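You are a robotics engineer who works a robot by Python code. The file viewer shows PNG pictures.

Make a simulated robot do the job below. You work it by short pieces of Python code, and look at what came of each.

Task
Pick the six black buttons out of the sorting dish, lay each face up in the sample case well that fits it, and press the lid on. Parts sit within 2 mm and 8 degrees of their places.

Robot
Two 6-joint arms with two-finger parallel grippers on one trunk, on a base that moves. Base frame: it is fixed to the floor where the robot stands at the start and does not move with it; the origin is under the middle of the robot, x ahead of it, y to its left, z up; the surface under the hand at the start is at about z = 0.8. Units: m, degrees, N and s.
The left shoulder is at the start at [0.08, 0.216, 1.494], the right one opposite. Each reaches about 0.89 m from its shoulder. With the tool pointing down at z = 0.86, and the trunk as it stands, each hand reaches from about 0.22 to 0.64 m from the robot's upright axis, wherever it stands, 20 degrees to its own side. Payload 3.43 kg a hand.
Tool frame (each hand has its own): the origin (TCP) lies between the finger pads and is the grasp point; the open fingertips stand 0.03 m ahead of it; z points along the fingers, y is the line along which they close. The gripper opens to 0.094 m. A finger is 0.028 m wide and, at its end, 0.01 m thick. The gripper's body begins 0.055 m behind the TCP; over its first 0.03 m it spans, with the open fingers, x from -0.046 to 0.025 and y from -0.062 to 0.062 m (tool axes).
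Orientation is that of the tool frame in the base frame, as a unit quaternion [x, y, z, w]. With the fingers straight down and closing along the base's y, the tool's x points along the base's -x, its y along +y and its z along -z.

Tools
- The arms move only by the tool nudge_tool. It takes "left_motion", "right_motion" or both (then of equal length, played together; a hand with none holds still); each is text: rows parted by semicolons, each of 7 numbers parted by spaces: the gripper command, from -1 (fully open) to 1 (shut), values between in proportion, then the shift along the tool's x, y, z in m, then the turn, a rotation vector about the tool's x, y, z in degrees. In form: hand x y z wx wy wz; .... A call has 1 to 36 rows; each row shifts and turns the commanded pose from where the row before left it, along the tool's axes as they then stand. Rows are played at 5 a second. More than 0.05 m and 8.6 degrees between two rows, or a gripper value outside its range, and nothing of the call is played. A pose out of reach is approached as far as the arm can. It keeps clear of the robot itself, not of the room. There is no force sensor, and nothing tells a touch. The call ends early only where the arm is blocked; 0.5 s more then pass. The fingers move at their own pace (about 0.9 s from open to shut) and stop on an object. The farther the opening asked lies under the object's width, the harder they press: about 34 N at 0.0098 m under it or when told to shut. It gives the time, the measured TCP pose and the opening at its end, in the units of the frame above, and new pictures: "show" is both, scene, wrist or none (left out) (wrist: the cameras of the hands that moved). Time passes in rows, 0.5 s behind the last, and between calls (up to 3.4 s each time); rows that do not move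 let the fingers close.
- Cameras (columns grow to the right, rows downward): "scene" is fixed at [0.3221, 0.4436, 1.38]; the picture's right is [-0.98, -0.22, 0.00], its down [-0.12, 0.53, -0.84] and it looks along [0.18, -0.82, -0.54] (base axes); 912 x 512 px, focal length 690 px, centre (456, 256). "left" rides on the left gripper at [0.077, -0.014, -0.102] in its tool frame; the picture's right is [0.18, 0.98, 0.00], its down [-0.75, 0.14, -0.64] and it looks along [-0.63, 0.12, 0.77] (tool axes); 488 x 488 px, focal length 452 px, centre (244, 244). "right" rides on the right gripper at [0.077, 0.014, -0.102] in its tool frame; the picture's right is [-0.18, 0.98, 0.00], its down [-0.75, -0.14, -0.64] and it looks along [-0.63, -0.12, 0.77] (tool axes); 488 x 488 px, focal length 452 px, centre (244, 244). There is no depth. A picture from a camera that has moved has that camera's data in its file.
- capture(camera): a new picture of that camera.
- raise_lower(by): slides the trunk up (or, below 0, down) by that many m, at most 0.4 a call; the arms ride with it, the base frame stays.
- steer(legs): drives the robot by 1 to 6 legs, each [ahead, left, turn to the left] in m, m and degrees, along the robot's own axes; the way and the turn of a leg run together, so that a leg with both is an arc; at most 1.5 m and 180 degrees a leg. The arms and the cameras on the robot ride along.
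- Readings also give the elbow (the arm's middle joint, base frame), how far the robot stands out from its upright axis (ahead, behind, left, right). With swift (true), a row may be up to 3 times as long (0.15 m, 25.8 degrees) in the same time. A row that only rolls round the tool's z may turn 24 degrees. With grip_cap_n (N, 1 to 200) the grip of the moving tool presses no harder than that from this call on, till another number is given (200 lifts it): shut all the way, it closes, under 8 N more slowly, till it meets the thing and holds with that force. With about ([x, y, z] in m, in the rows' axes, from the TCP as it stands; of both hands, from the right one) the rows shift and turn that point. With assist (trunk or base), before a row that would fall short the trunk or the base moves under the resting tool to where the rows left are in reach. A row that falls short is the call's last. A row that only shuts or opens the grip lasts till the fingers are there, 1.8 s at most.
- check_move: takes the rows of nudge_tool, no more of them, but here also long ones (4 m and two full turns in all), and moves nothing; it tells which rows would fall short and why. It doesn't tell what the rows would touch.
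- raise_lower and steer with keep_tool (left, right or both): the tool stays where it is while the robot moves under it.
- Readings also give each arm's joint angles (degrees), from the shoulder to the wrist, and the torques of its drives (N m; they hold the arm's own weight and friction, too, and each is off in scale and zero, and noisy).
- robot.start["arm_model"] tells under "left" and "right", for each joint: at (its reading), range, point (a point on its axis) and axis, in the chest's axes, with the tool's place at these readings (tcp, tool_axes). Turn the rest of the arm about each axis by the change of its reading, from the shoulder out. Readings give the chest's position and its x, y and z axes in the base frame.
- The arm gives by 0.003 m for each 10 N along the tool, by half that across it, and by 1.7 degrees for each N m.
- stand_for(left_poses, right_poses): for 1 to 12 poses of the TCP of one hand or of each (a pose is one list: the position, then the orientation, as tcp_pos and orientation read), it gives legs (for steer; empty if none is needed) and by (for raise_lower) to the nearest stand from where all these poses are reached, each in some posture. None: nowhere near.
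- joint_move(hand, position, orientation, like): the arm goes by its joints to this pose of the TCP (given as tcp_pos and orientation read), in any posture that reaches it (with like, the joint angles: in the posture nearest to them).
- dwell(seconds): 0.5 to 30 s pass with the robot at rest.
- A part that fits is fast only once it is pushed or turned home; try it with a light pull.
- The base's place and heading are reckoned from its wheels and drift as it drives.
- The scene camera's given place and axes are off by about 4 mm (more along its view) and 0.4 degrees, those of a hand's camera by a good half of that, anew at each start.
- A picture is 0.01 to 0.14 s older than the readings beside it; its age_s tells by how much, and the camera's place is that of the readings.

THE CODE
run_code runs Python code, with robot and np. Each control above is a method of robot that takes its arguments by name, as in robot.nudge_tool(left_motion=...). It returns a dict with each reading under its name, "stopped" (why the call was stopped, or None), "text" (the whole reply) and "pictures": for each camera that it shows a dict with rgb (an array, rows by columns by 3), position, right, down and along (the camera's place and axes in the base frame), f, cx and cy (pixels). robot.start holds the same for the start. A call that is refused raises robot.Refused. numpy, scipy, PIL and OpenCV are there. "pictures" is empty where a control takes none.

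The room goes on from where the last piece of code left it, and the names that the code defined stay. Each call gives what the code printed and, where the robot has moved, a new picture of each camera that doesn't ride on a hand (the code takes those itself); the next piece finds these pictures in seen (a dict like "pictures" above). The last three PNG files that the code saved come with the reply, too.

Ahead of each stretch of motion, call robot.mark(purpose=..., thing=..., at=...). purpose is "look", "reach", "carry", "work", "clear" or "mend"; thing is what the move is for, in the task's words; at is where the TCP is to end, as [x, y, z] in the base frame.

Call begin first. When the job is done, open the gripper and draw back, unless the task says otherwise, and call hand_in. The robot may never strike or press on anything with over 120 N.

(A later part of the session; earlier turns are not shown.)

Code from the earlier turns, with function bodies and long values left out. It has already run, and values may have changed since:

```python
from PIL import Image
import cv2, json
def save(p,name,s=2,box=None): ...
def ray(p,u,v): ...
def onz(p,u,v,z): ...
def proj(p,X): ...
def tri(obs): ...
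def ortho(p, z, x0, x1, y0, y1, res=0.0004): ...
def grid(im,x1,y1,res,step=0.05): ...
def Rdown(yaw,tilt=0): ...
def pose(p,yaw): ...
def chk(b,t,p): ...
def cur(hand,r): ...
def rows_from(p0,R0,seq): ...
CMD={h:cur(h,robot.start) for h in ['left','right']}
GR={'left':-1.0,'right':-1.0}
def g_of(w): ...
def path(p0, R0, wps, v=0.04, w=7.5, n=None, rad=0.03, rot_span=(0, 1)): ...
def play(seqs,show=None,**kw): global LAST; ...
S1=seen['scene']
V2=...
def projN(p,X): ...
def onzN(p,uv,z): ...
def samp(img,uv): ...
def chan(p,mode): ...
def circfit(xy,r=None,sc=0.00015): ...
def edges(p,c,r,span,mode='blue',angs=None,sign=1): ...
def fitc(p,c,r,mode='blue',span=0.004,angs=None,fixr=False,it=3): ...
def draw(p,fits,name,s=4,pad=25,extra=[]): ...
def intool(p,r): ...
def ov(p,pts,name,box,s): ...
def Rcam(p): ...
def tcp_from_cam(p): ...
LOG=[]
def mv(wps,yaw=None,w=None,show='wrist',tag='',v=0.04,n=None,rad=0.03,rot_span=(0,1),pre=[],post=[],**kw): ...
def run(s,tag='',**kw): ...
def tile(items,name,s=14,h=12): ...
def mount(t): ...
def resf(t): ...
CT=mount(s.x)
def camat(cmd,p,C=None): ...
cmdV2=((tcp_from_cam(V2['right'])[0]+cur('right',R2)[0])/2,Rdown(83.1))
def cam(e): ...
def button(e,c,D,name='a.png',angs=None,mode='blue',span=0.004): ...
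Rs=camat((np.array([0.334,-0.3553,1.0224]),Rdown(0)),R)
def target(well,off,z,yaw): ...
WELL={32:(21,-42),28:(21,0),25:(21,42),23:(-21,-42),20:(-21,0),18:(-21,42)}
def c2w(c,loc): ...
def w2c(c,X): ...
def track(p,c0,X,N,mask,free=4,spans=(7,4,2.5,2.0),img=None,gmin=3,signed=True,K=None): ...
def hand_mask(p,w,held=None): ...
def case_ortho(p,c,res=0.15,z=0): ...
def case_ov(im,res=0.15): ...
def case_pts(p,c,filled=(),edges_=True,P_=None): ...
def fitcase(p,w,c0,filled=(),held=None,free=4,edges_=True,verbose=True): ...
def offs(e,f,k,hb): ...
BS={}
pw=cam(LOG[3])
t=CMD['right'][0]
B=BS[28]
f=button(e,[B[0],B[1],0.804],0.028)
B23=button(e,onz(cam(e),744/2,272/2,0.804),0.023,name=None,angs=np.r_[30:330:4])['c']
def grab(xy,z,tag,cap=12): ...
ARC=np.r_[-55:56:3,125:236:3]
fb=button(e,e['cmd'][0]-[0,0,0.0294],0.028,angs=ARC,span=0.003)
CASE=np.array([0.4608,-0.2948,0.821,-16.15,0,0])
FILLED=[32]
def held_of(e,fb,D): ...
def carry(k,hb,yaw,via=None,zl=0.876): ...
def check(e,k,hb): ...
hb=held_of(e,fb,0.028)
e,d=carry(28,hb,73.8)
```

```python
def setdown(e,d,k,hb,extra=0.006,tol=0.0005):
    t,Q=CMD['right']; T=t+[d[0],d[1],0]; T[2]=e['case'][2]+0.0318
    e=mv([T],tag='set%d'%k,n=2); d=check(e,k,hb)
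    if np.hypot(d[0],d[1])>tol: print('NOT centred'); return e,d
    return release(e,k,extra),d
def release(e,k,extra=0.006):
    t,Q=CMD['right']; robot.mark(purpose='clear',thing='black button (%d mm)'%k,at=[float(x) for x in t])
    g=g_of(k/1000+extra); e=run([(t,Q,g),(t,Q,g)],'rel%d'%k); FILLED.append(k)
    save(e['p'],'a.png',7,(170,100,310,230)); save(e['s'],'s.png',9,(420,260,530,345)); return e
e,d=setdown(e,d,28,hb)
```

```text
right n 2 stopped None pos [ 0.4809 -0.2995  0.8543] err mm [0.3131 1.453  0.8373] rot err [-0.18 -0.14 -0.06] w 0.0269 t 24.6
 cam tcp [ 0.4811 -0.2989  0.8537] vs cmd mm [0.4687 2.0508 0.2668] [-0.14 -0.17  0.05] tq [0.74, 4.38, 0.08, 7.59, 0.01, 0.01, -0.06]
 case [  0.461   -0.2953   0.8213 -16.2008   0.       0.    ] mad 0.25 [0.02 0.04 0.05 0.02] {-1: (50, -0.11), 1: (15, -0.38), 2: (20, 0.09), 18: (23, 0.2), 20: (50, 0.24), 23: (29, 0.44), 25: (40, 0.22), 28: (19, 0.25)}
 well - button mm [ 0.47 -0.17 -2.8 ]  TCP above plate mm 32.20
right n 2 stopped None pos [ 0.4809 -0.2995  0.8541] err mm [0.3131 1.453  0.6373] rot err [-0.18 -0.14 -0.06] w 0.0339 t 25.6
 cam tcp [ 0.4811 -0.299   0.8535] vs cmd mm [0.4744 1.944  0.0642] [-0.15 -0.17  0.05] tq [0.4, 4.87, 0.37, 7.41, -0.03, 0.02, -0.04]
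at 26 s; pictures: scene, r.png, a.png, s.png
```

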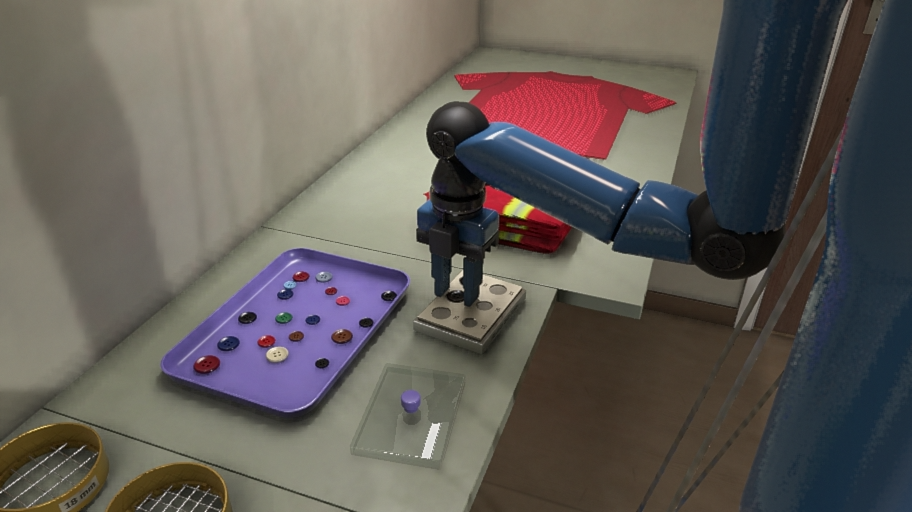

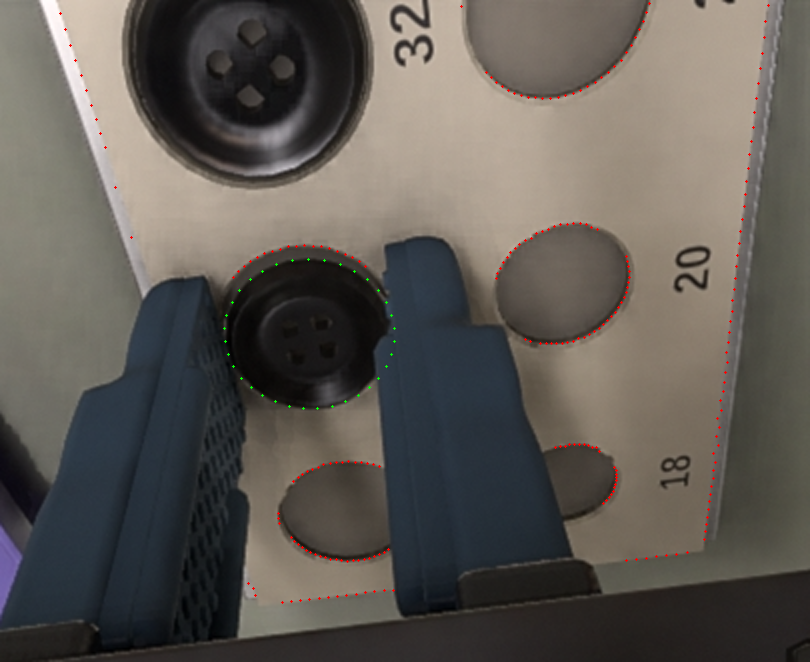

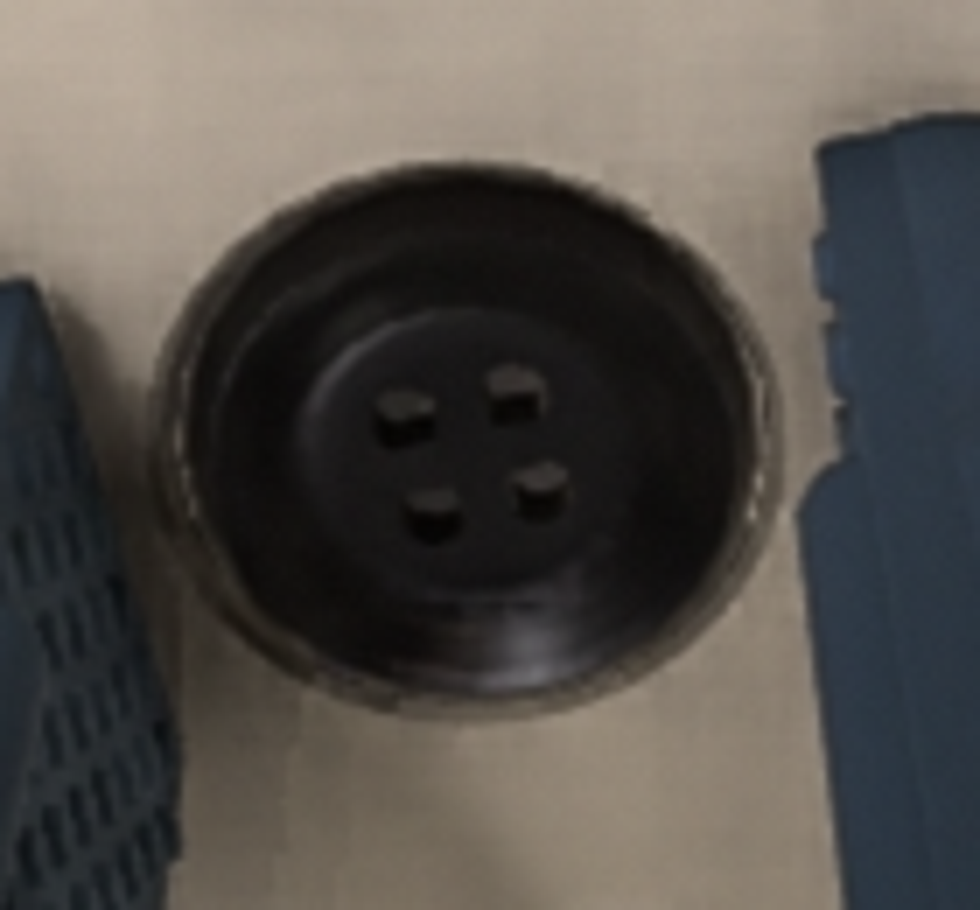

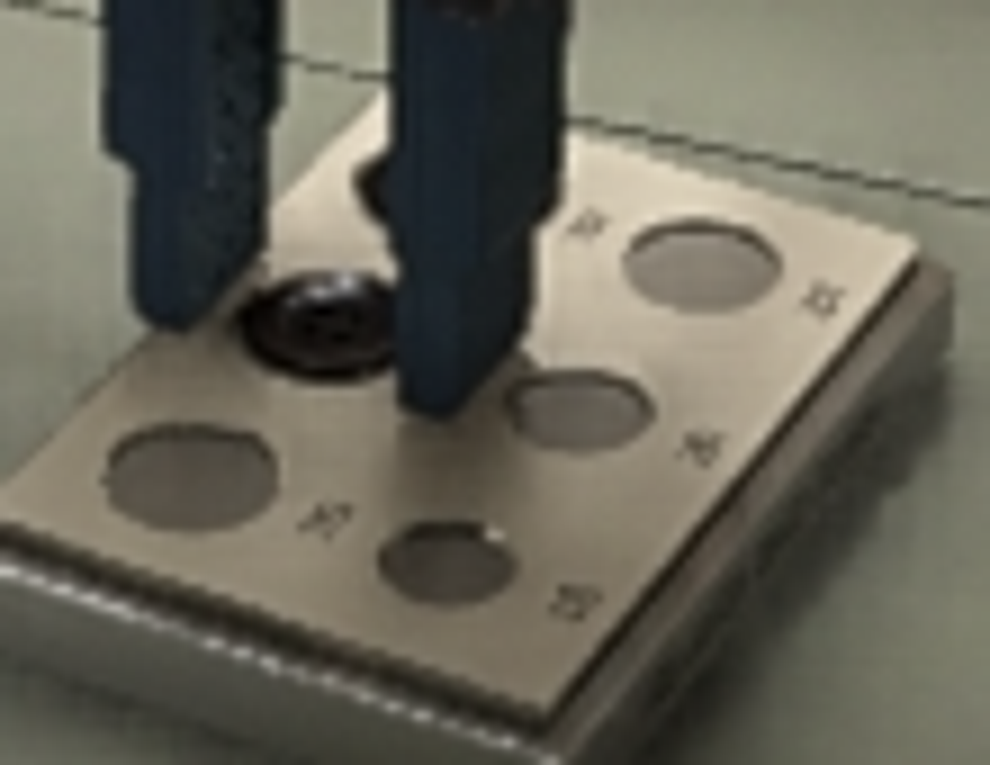

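```python
def approach(k,B,yaw,w,zl=0.876):
    robot.mark(purpose='reach',thing='black button (%d mm)'%k,at=[float(B[0]),float(B[1]),0.8333])
    t,Q=CMD['right']
    s=path(t,Q,[[t[0],t[1],zl],[B[0],B[1],zl],([B[0],B[1],0.849],Rdown(yaw))],v=0.036,w=8.3,rad=0.02,rot_span=(0.04,0.96))
    s=[(p,q,GR['right'] if i<2 else g_of(w)) for i,(p,q) in enumerate(s)]
    c=robot.check_move(right_motion=rows_from(*CMD['right'],s))['text']
    if 'every row' not in c: print(c); return None,None
    e=run(s,'pre%d'%k); f=button(e,[B[0],B[1],0.8038],k/1000); save(e['p'],'r.png',2); return e,f
e,f=approach(25,BS[25]+[0.001,0.001,0],-9,0.034)
```

```text
right n 13 stopped None pos [ 0.7506 -0.214   0.8477] err mm [ 0.4668 -0.0503 -1.3   ] rot err [-0.01 -0.11 -0.4 ] w 0.0339 t 28.7
 cam tcp [ 0.7496 -0.2136  0.8493] vs cmd mm [-0.5591  0.3762  0.2869] [-0.05 -0.05 -0.24] tq [0.42, 17.22, 0.3, 6.96, 0.03, 0.08, -0.09]
 button at [ 0.7489 -0.2145  0.8038] D 24.82 mad 0.10 in tool mm [ 1.1034 -0.7501 45.2   ]
at 29 s; pictures: scene, a.png, r.png
```

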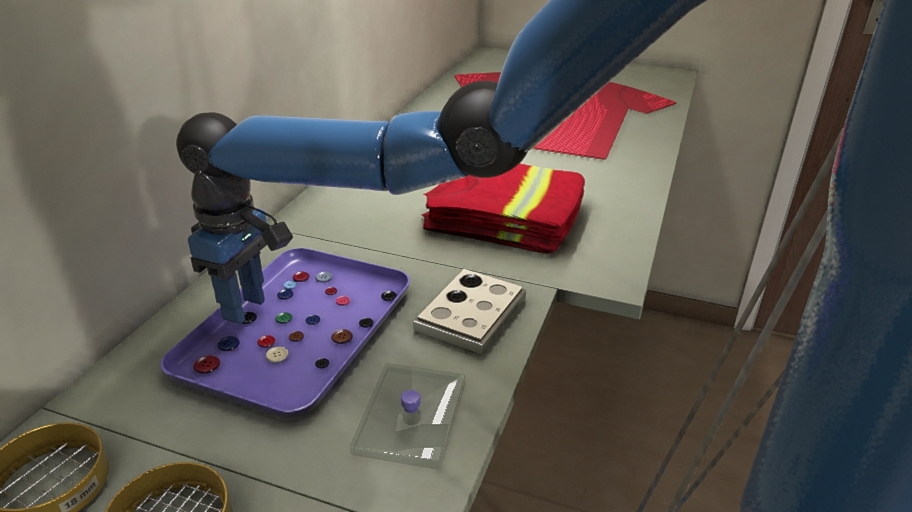

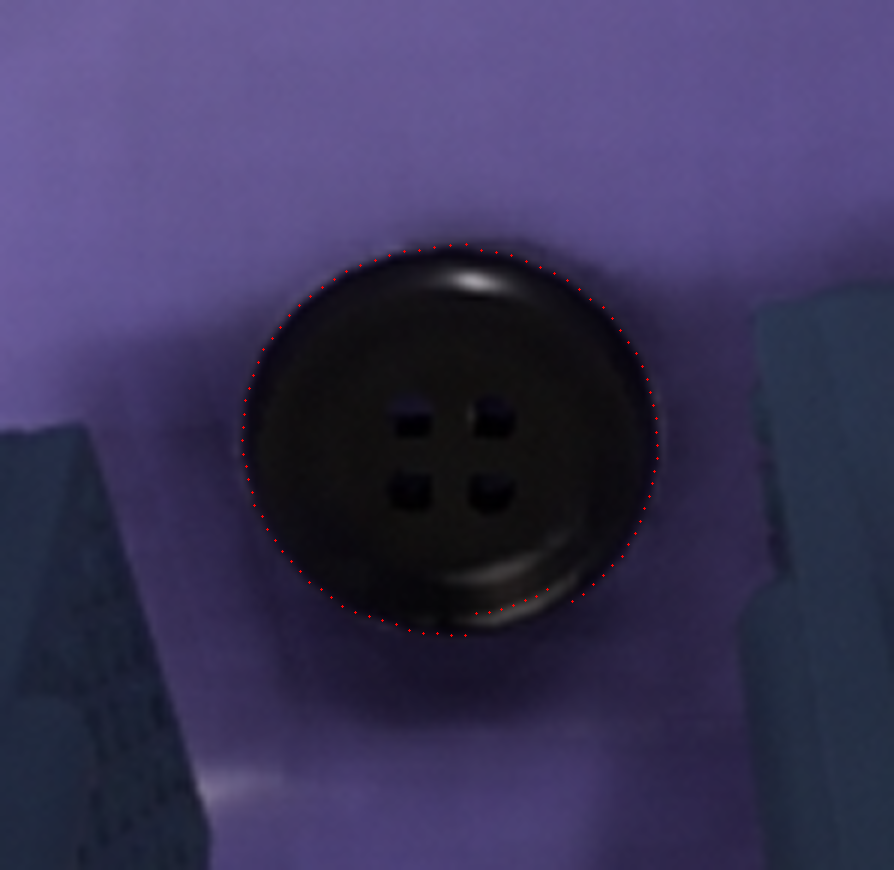

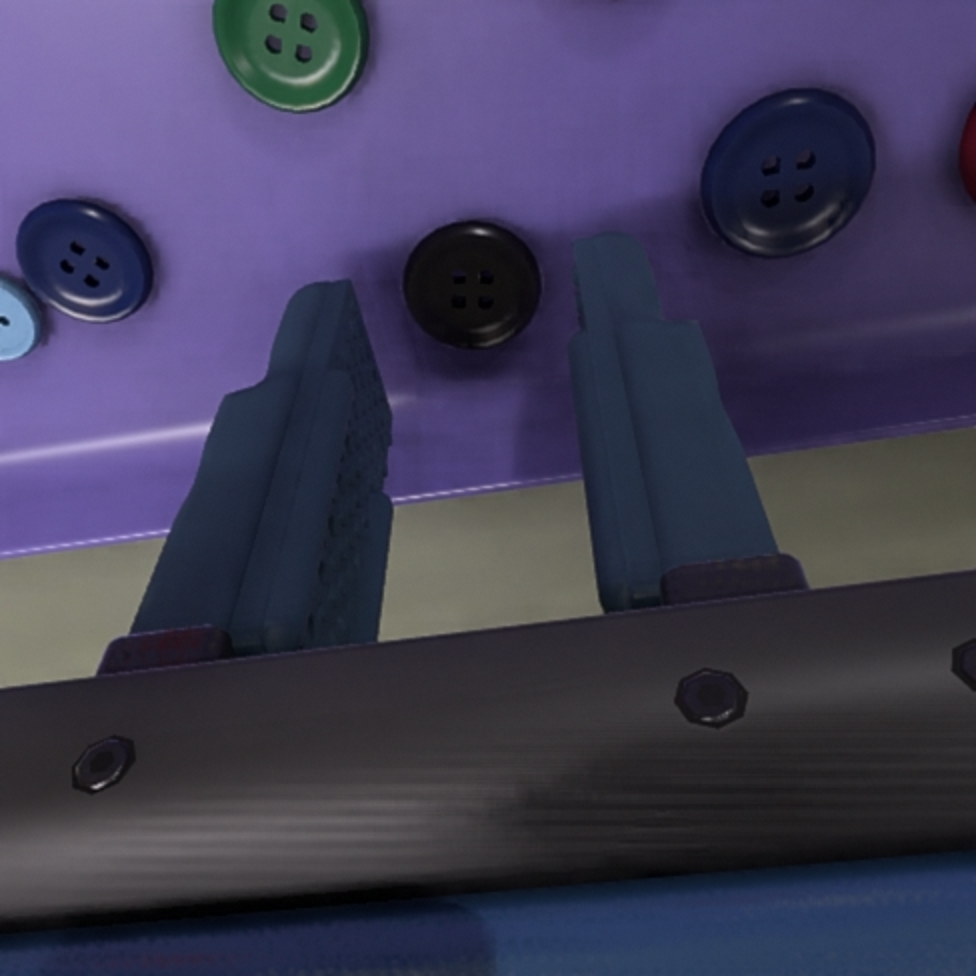

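```python
e=grab(f['c']+[0.0002,0,0],0.8332,'grip25')
fb=button(e,e['cmd'][0]-[0,0,0.0296],0.025,angs=ARC,span=0.002)
ov(e['p'],[],'r.png',(170,100,310,230),7)
```

```text
right n 6 stopped None pos [ 0.7489 -0.2153  0.834 ] err mm [-0.2261 -0.7821  0.8   ] rot err [ 0.    0.   -0.18] w 0.0241 t 31.2
 cam tcp [ 0.75   -0.2141  0.8336] vs cmd mm [0.8518 0.4036 0.4467] [-0.06 -0.09 -0.19] tq [0.51, 15.92, 0.0, 5.94, 0.06, 0.18, -0.11]
 button at [ 0.7485 -0.2144  0.8036] D 24.83 mad 0.08 in tool mm [ 0.5975 -0.0132 29.6   ]
at 31 s; pictures: scene, a.png, r.png
```

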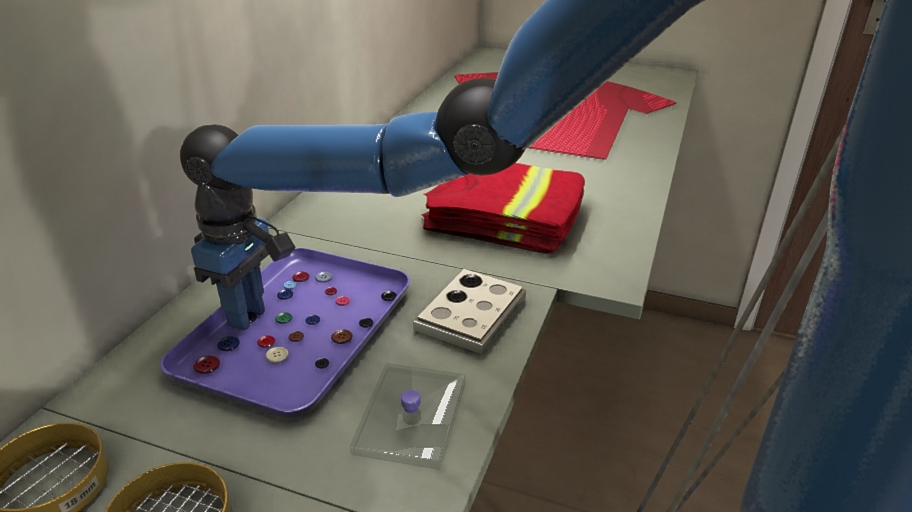

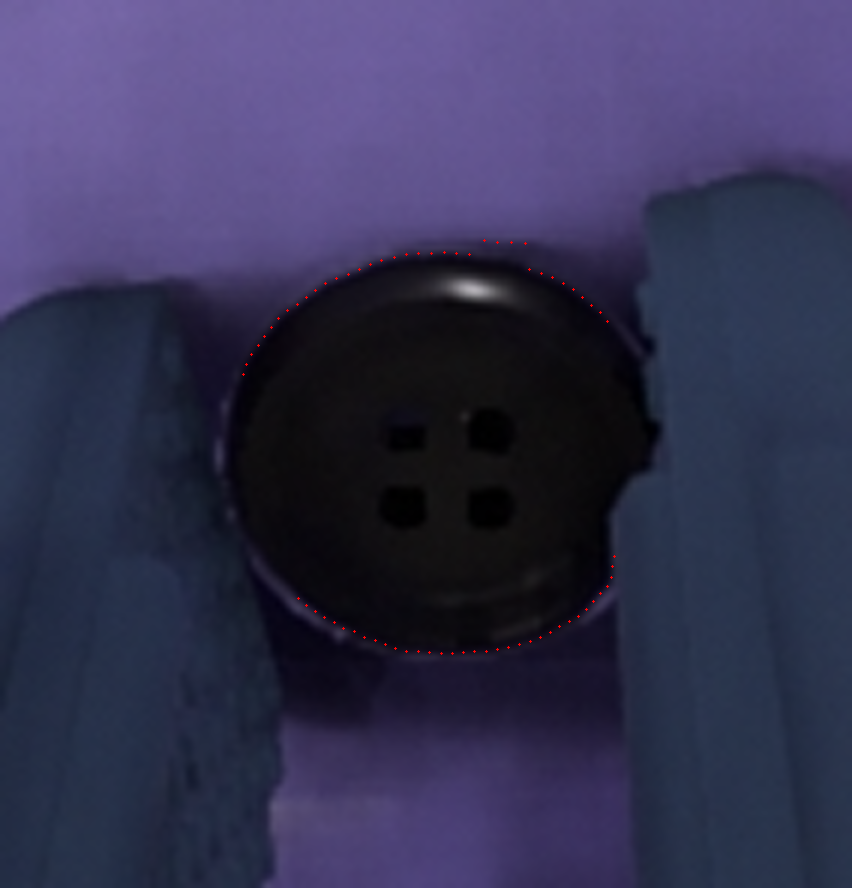

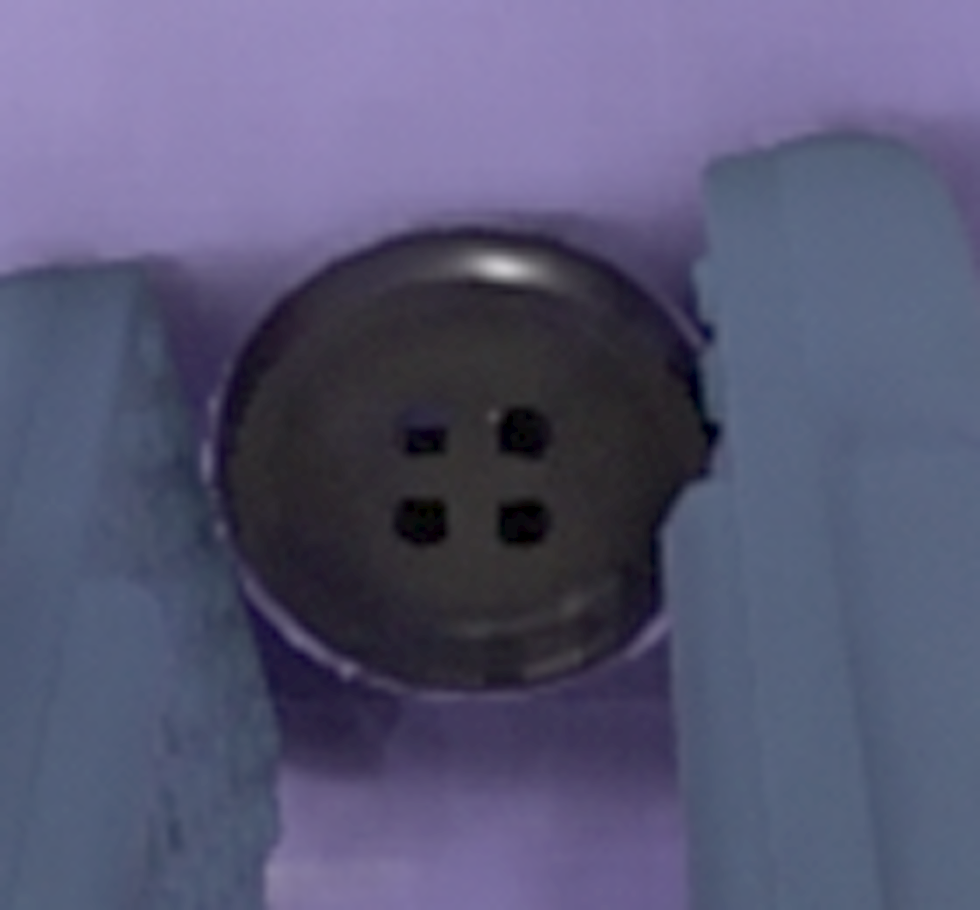

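```python
hb=held_of(e,fb,0.025)
e,d=carry(25,hb,-16.2)
```

```text
right n 13 stopped None pos [ 0.4943 -0.2607  0.8542] err mm [ 1.0688 -0.2473 -1.    ] rot err [-0.21  0.15 -0.13] w 0.0237 t 34.0
 cam tcp [ 0.4951 -0.2593  0.8554] vs cmd mm [1.8877 1.1295 0.1728] [-0.21  0.05 -0.19] tq [0.34, 5.25, 0.34, 7.25, -0.06, -0.1, -0.1]
 case [  0.4606  -0.2956   0.8224 -16.1196   0.       0.    ] mad 0.42 [0.03 0.04 0.07 0.04] {1: (32, 0.11), 2: (12, -0.24), 18: (33, 0.57), 20: (59, 0.45), 25: (16, 1.05)}
 well - button mm [-0.19 -0.75 -3.17]  TCP above plate mm 32.77
at 34 s; pictures: scene, r.png, a.png
```

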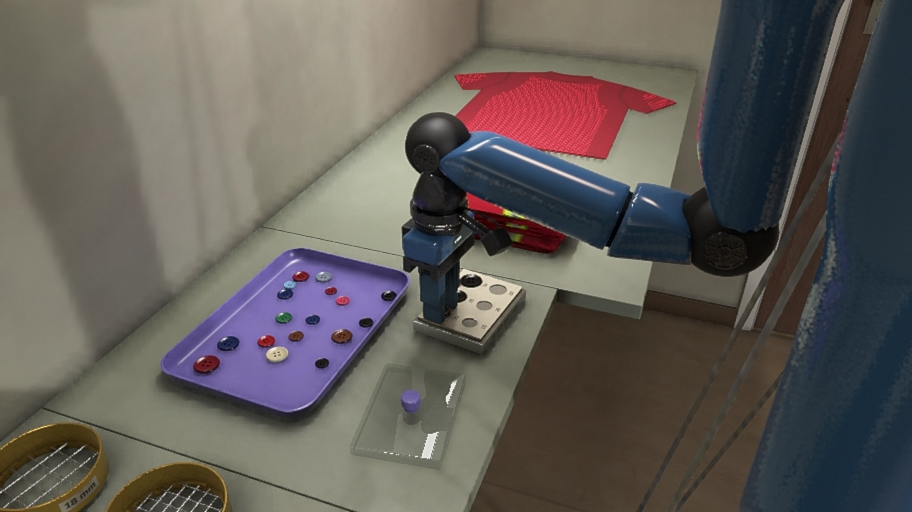

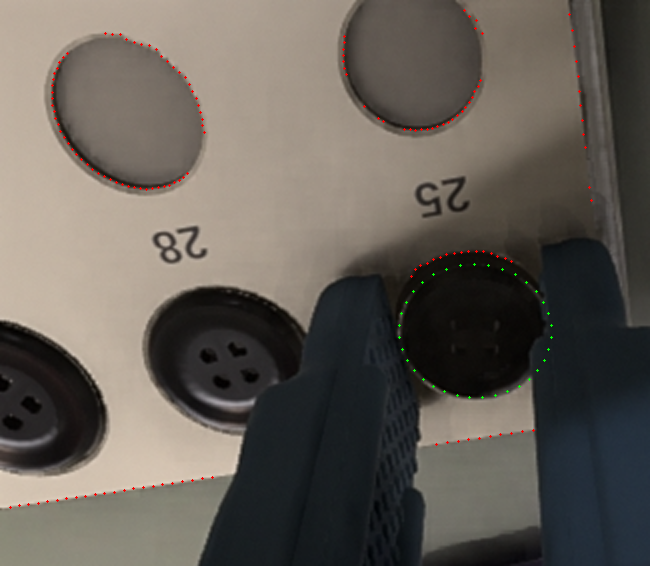

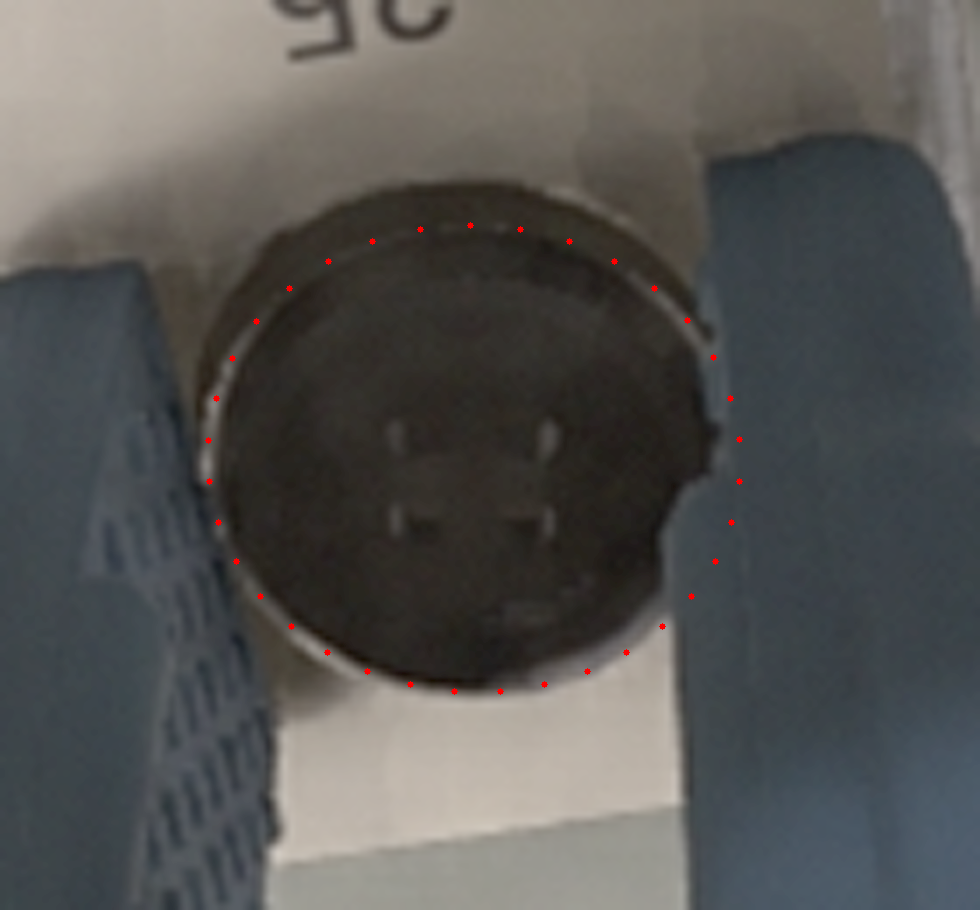

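```python
f6=fitcase(cam(e),e['w'],e['case'],filled=FILLED,held=hb,free=6); d6=offs(e,f6,25,hb)
e['case'][2]=0.8219
e,d=setdown(e,(d+d6)/2,25,hb,extra=0.005)
```

```text
case [  0.4606  -0.2954   0.8228 -15.3457   1.9824  -1.432 ] mad 0.32 [0.03 0.06 0.08 0.1  0.2  0.13] {1: (22, 0.03), 2: (12, -0.06), 18: (34, -0.2), 20: (60, 0.23), 25: (16, 0.18)}
 well - button mm [-0.72 -0.16 -0.83]  TCP above plate mm 30.43
right n 2 stopped None pos [ 0.494  -0.2603  0.8542] err mm [1.2251 0.6102 0.5   ] rot err [-0.21  0.15 -0.13] w 0.0237 t 34.8
 cam tcp [ 0.4937 -0.2594  0.8541] vs cmd mm [0.9505 1.5374 0.3901] [-0.22  0.2  -0.23] tq [0.83, 4.32, 0.19, 7.33, 0.02, -0.08, -0.09]
 case [  0.4607  -0.2959   0.8219 -16.047    0.       0.    ] mad 0.40 [0.03 0.04 0.06 0.04] {1: (33, 0.12), 2: (12, -0.06), 18: (32, 0.67), 20: (58, 0.59), 25: (13, 1.07)}
 well - button mm [ 0.29 -0.59 -2.25]  TCP above plate mm 31.85
NOT centred
at 35 s; pictures: scene, r.png, a.png
```

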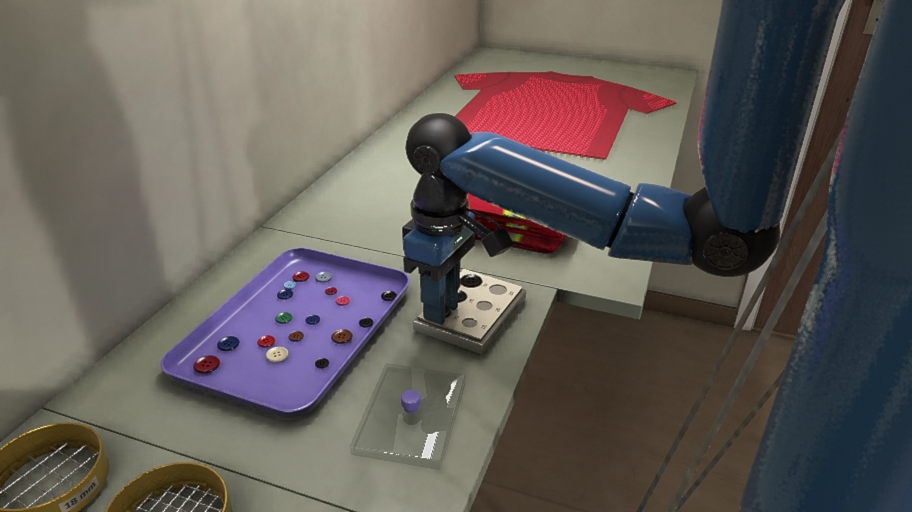

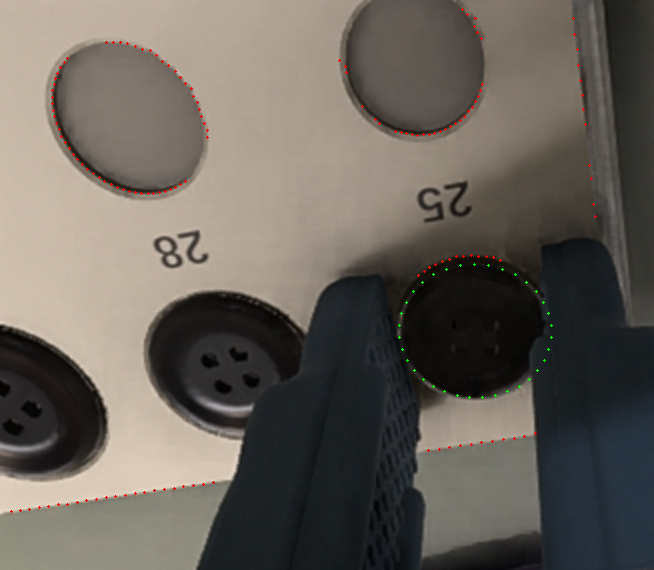

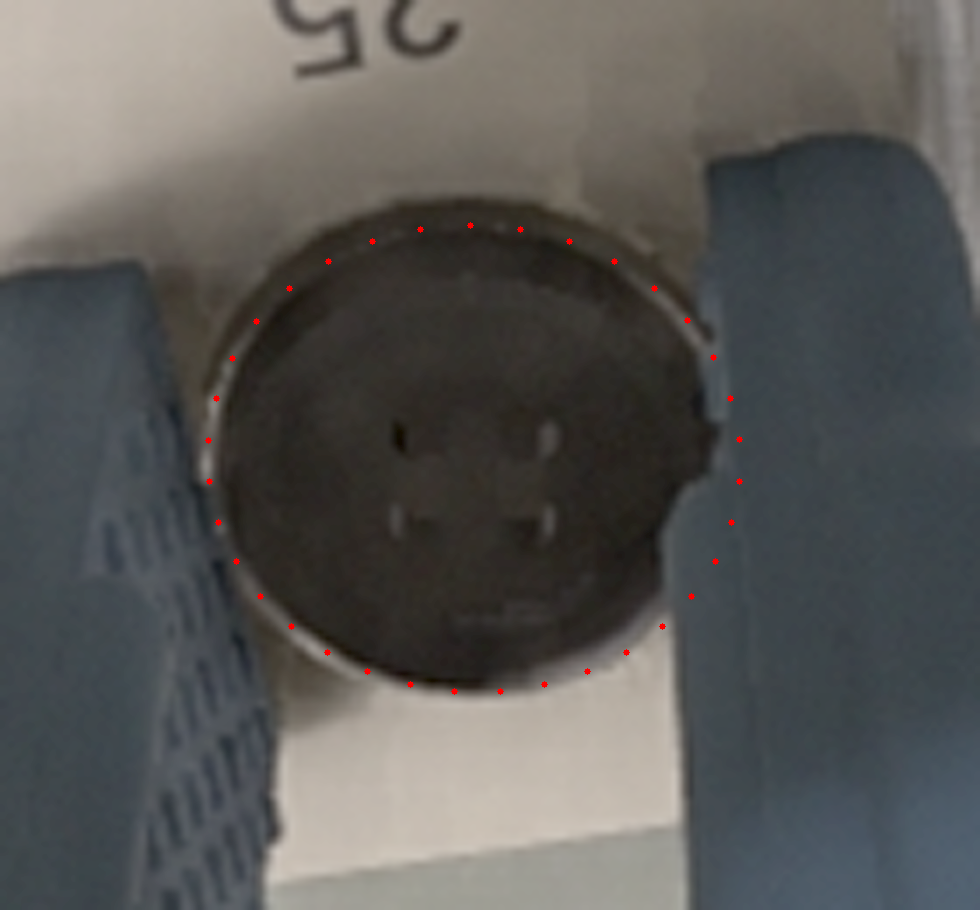

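```python
e=mv([CMD['right'][0]+[0.00048,-0.0005,0.0001]],tag='set25b',n=1); d=check(e,25,hb)
```

```text
right n 1 stopped None pos [ 0.4928 -0.2612  0.8531] err mm [-0.4549  0.2102 -0.7   ] rot err [-0.21  0.15 -0.13] w 0.0237 t 35.4
 cam tcp [ 0.4938 -0.2607  0.8546] vs cmd mm [0.5542 0.6725 0.836 ] [-0.17  0.05 -0.19] tq [0.73, 5.21, -0.08, 6.74, -0.07, 0.08, -0.09]
 case [  0.4612  -0.2956   0.8221 -16.0678   0.       0.    ] mad 0.38 [0.03 0.03 0.06 0.04] {1: (32, 0.12), 2: (13, 0.01), 18: (32, 0.61), 20: (60, 0.56), 25: (17, 0.84)}
 well - button mm [ 0.36  0.17 -2.13]  TCP above plate mm 31.73
at 35 s; pictures: scene, r.png, a.png
```

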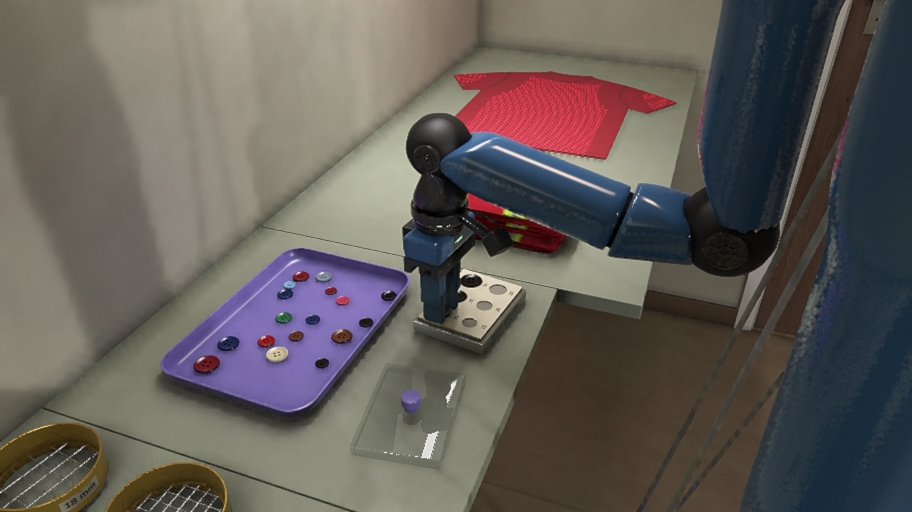

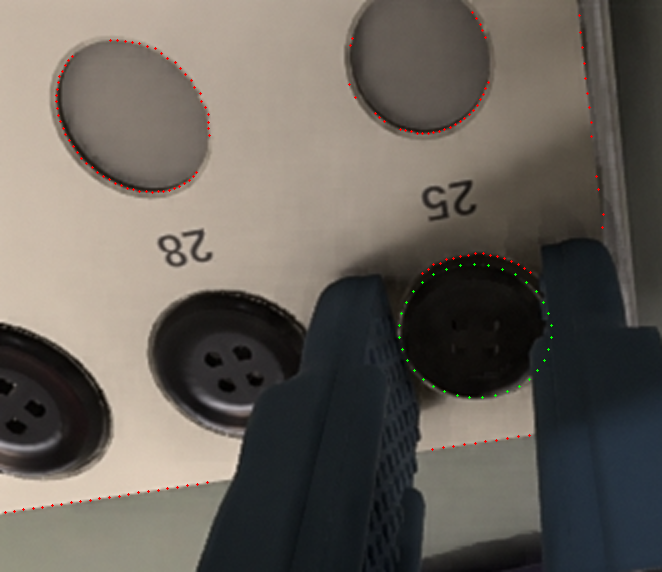

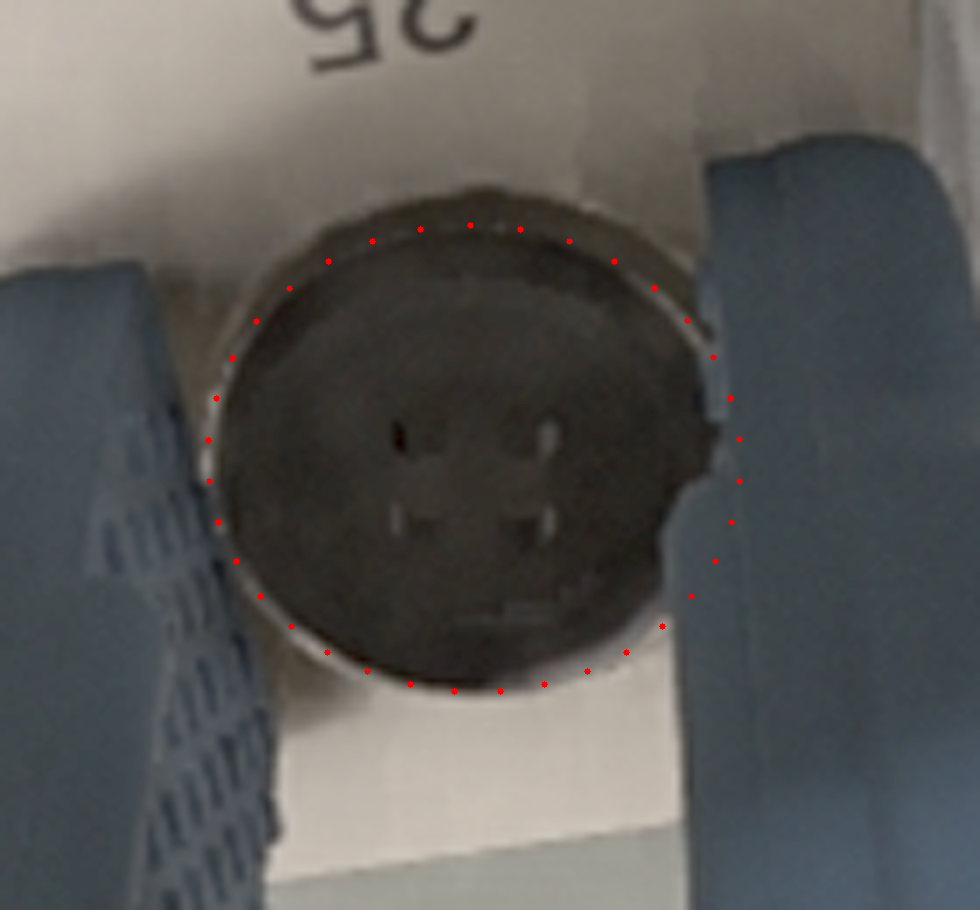

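```python
e=release(e,25,0.005); ov(e['p'],[],'a.png',(170,100,310,230),7); save(e['p'],'r.png',2)
```

```text
right n 2 stopped None pos [ 0.4929 -0.2614  0.8531] err mm [-0.3549  0.0102 -0.7   ] rot err [-0.21  0.15 -0.13] w 0.0299 t 36.4
 cam tcp [ 0.4939 -0.2609  0.8547] vs cmd mm [0.6789 0.5507 0.8605] [-0.17  0.04 -0.2 ] tq [0.36, 4.33, 0.1, 7.03, 0.1, 0.02, -0.03]
at 36 s; pictures: scene, s.png, a.png, r.png
```

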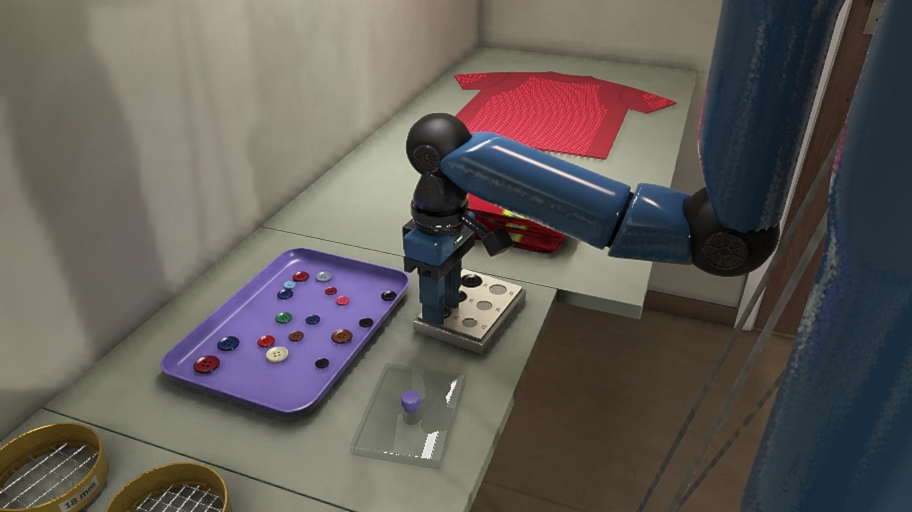

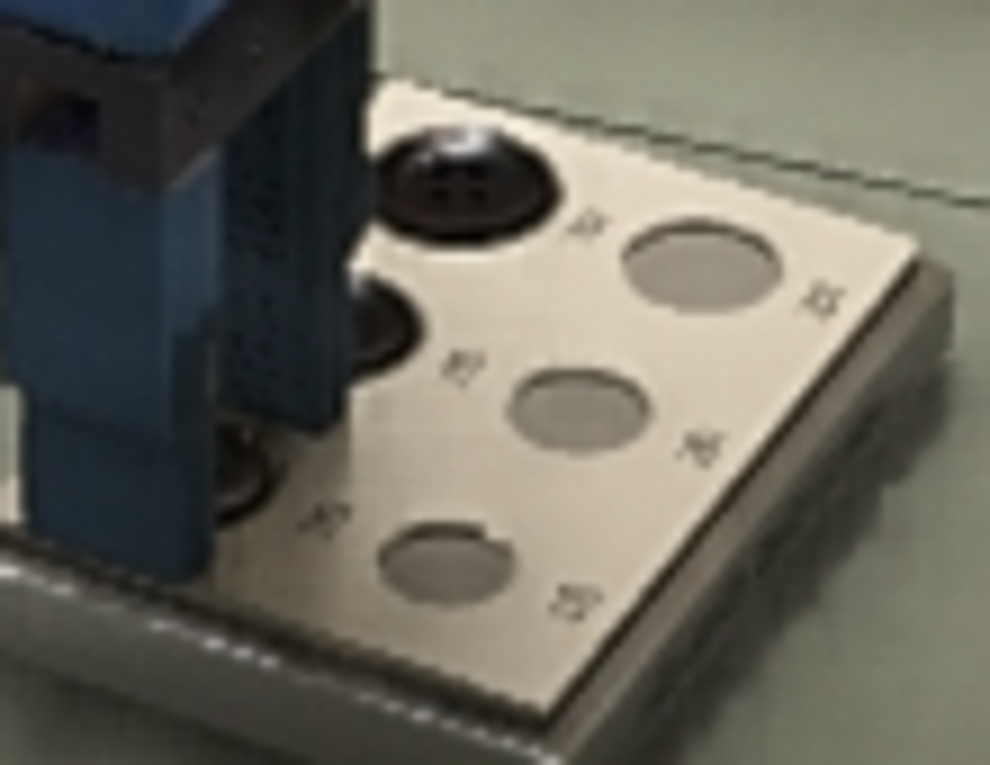

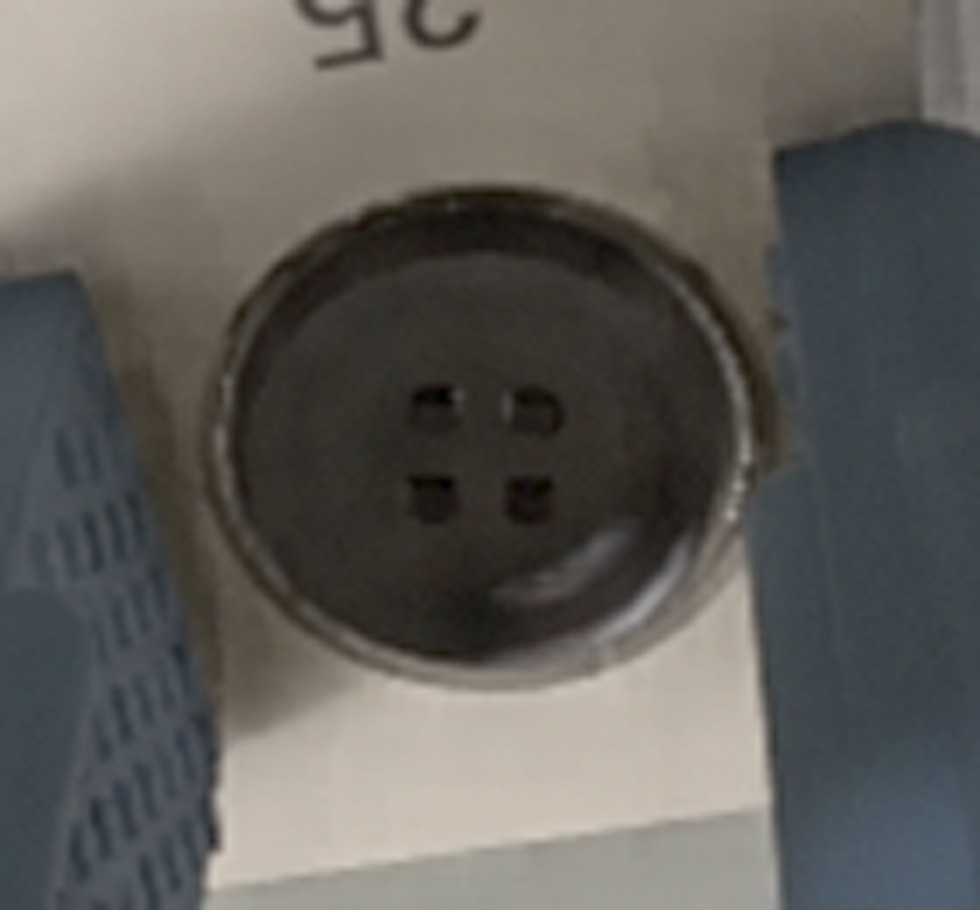

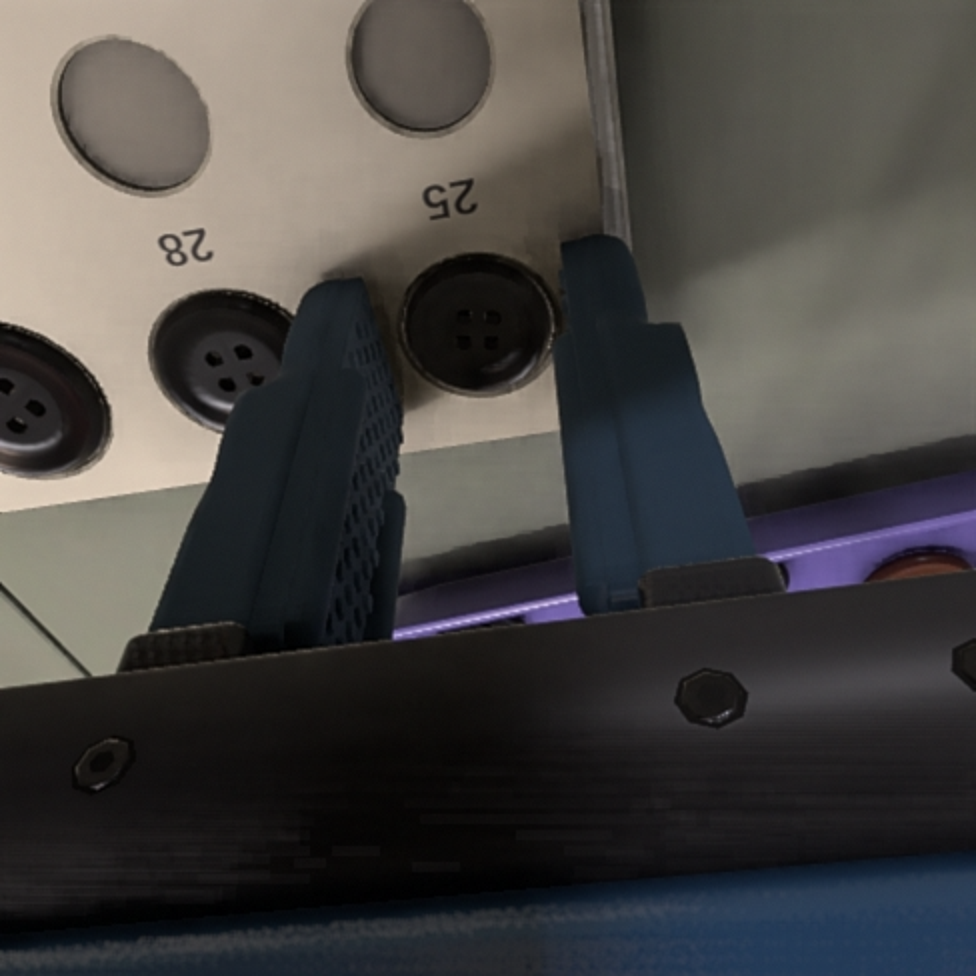

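```python
E={x['tag']:x for x in LOG}
p=cam(E['pre28'])
im=grid(ortho(p,0.802,0.53,0.66,-0.38,-0.22,0.00015),0.66,-0.22,0.00015,0.02)
im=(255*(im/255.)**0.8).astype(np.uint8)
def wp(x,y,x1=0.66,y1=-0.22,res=0.00015): return (int((y1-y)/res),int((x1-x)/res))
def fingers(im,c,yaw,w,**k):
    for sy in (-1,1):
        pts=[np.array([c[0],c[1],0])+Rdown(yaw).apply([x,sy*(w/2+y),0]) for x,y in [(-.014,0),(.014,0),(.014,.0108),(-.014,.0108)]]
        cv2.polylines(im,[np.array([wp(q[0],q[1],**k) for q in pts])],True,(255,255,0),1)
fingers(im,B23,-9,0.031); fingers(im,BS[20]+[0.001,0.001,0],-9,0.028)
Image.fromarray(im).save('a.png')
# rim line
a=onz(p,912/2,230/2,0.82); b=onz(p,916/2,560/2,0.82); print(a,b,np.degrees(np.arctan2(*(b-a)[:2])))
nrm=np.array([(b-a)[1],-(b-a)[0]]); nrm/=np.linalg.norm(nrm)
for k,B in [(23,B23),(20,BS[20]+[0.001,0.001,0]),(18,BS[18])]: print(k,(B-a)[:2]@nrm)
print('floor edge',(onz(p,838/2,400/2,0.802)-a)[:2]@nrm)
```

```text
[ 0.5544 -0.3083  0.82  ] [ 0.5662 -0.2368  0.82  ] 9.416632633484125
23 0.022857929358391295
20 0.023659029926707834
18 0.03534176257069986
floor edge 0.008250551829575131
at 36 s; pictures: a.png
```

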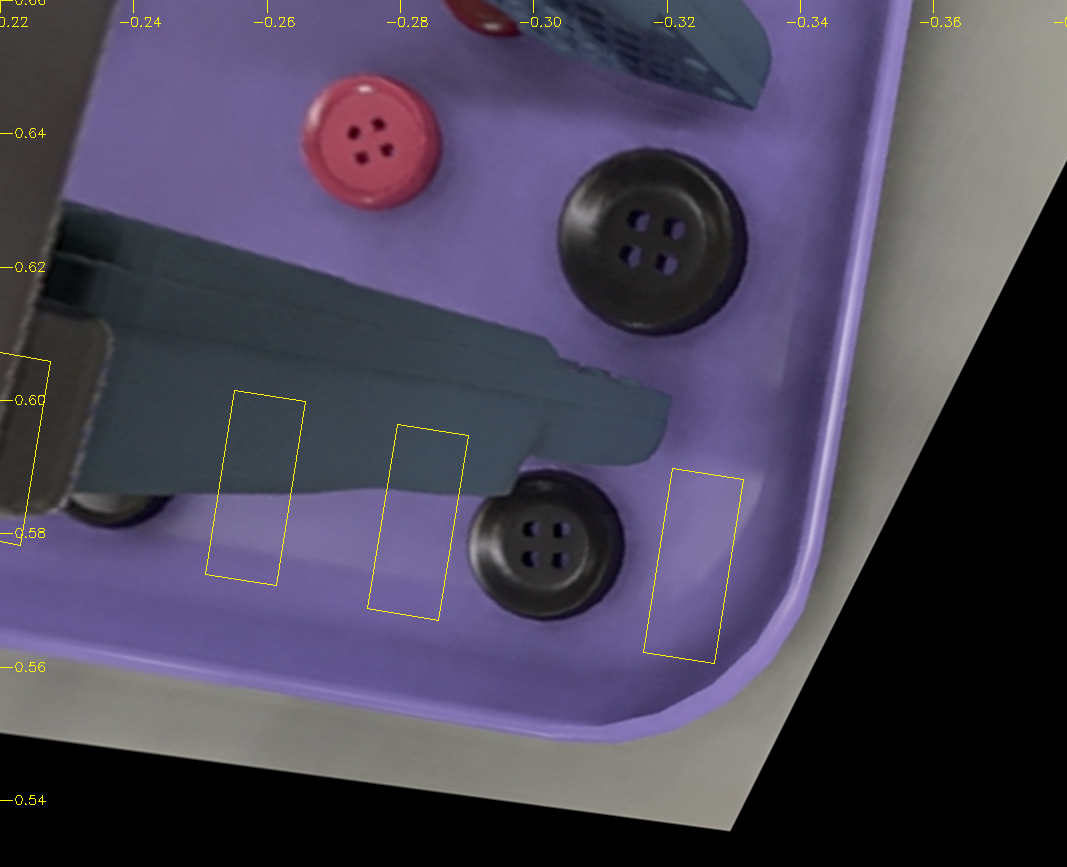

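```python
pV2=camat(cmdV2,V2['right'])
def prof_line(p,u,v0,v1):
    a=p['rgb'][v0:v1,u-2:u+3].astype(float).mean(1); g=a[:,2]-a[:,1]; k=np.argmin(np.diff(g)); return v0+k+1
nd=Rdown(-9.3).apply([0,1,0])[:2]
for z in [0.812,0.816,0.82,0.824]:
    print(z,[round(float(onz(p,240,prof_line(p,240,v0,v1),z)[:2]@nd),4) for p,v0,v1 in [(pV2,135,170),(cam(E['pre32']),235,275),(cam(E['down32']),260,295)]])
print('highlight',[round(float(onz(p,240,v,0.803)[:2]@nd),4) for p,v in [(pV2,114),(cam(E['pre32']),208),(cam(E['down32']),233)]],'button',np.array([0.6505,-0.0935])@nd)
nx=Rdown(-9.3).apply([-1,0,0])[:2]
print('23',B23[:2]@nx)
for z in [0.812,0.816,0.82]:
    print(z,'rim R',onz(Rs,240+700/5,80+943/5,z)[:2]@nx,'rim pre28',onz(cam(E['pre28']),914/2,400/2,z)[:2]@nx,'rim rel25',onz(cam(E['rel25']),850/2,532/2,z)[:2]@nx)
print('outer bottom',onz(Rs,240+700/5,80+905/5,0.803)[:2]@nx, onz(cam(E['rel25']),850/2,502/2,0.803)[:2]@nx)
ov(E['pre28']['p'],[],'a.png',(290,10,488,300),4)
ov(E['down32']['p'],[],'r.png',(280,0,488,290),4)
```

```text
0.812 [0.0536, 0.0552, 0.0545]
0.816 [0.0514, 0.0517, 0.0506]
0.82 [0.0493, 0.0482, 0.0467]
0.824 [0.0472, 0.0447, 0.0428]
highlight [0.0369, 0.0381, 0.039] button 0.012852276143699938
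23 0.6197862917486021
0.812 rim R 0.6026419666459567 rim pre28 0.5943478739271741 rim rel25 0.6045094973041795
0.816 rim R 0.5988838178244912 rim pre28 0.5956669274908514 rim rel25 0.6003577700094759
0.82 rim R 0.5951256690030257 rim pre28 0.5969859810545285 rim rel25 0.5962060427147723
outer bottom 0.6012078664441163 0.6046000011690962
at 36 s; pictures: a.png, r.png
```

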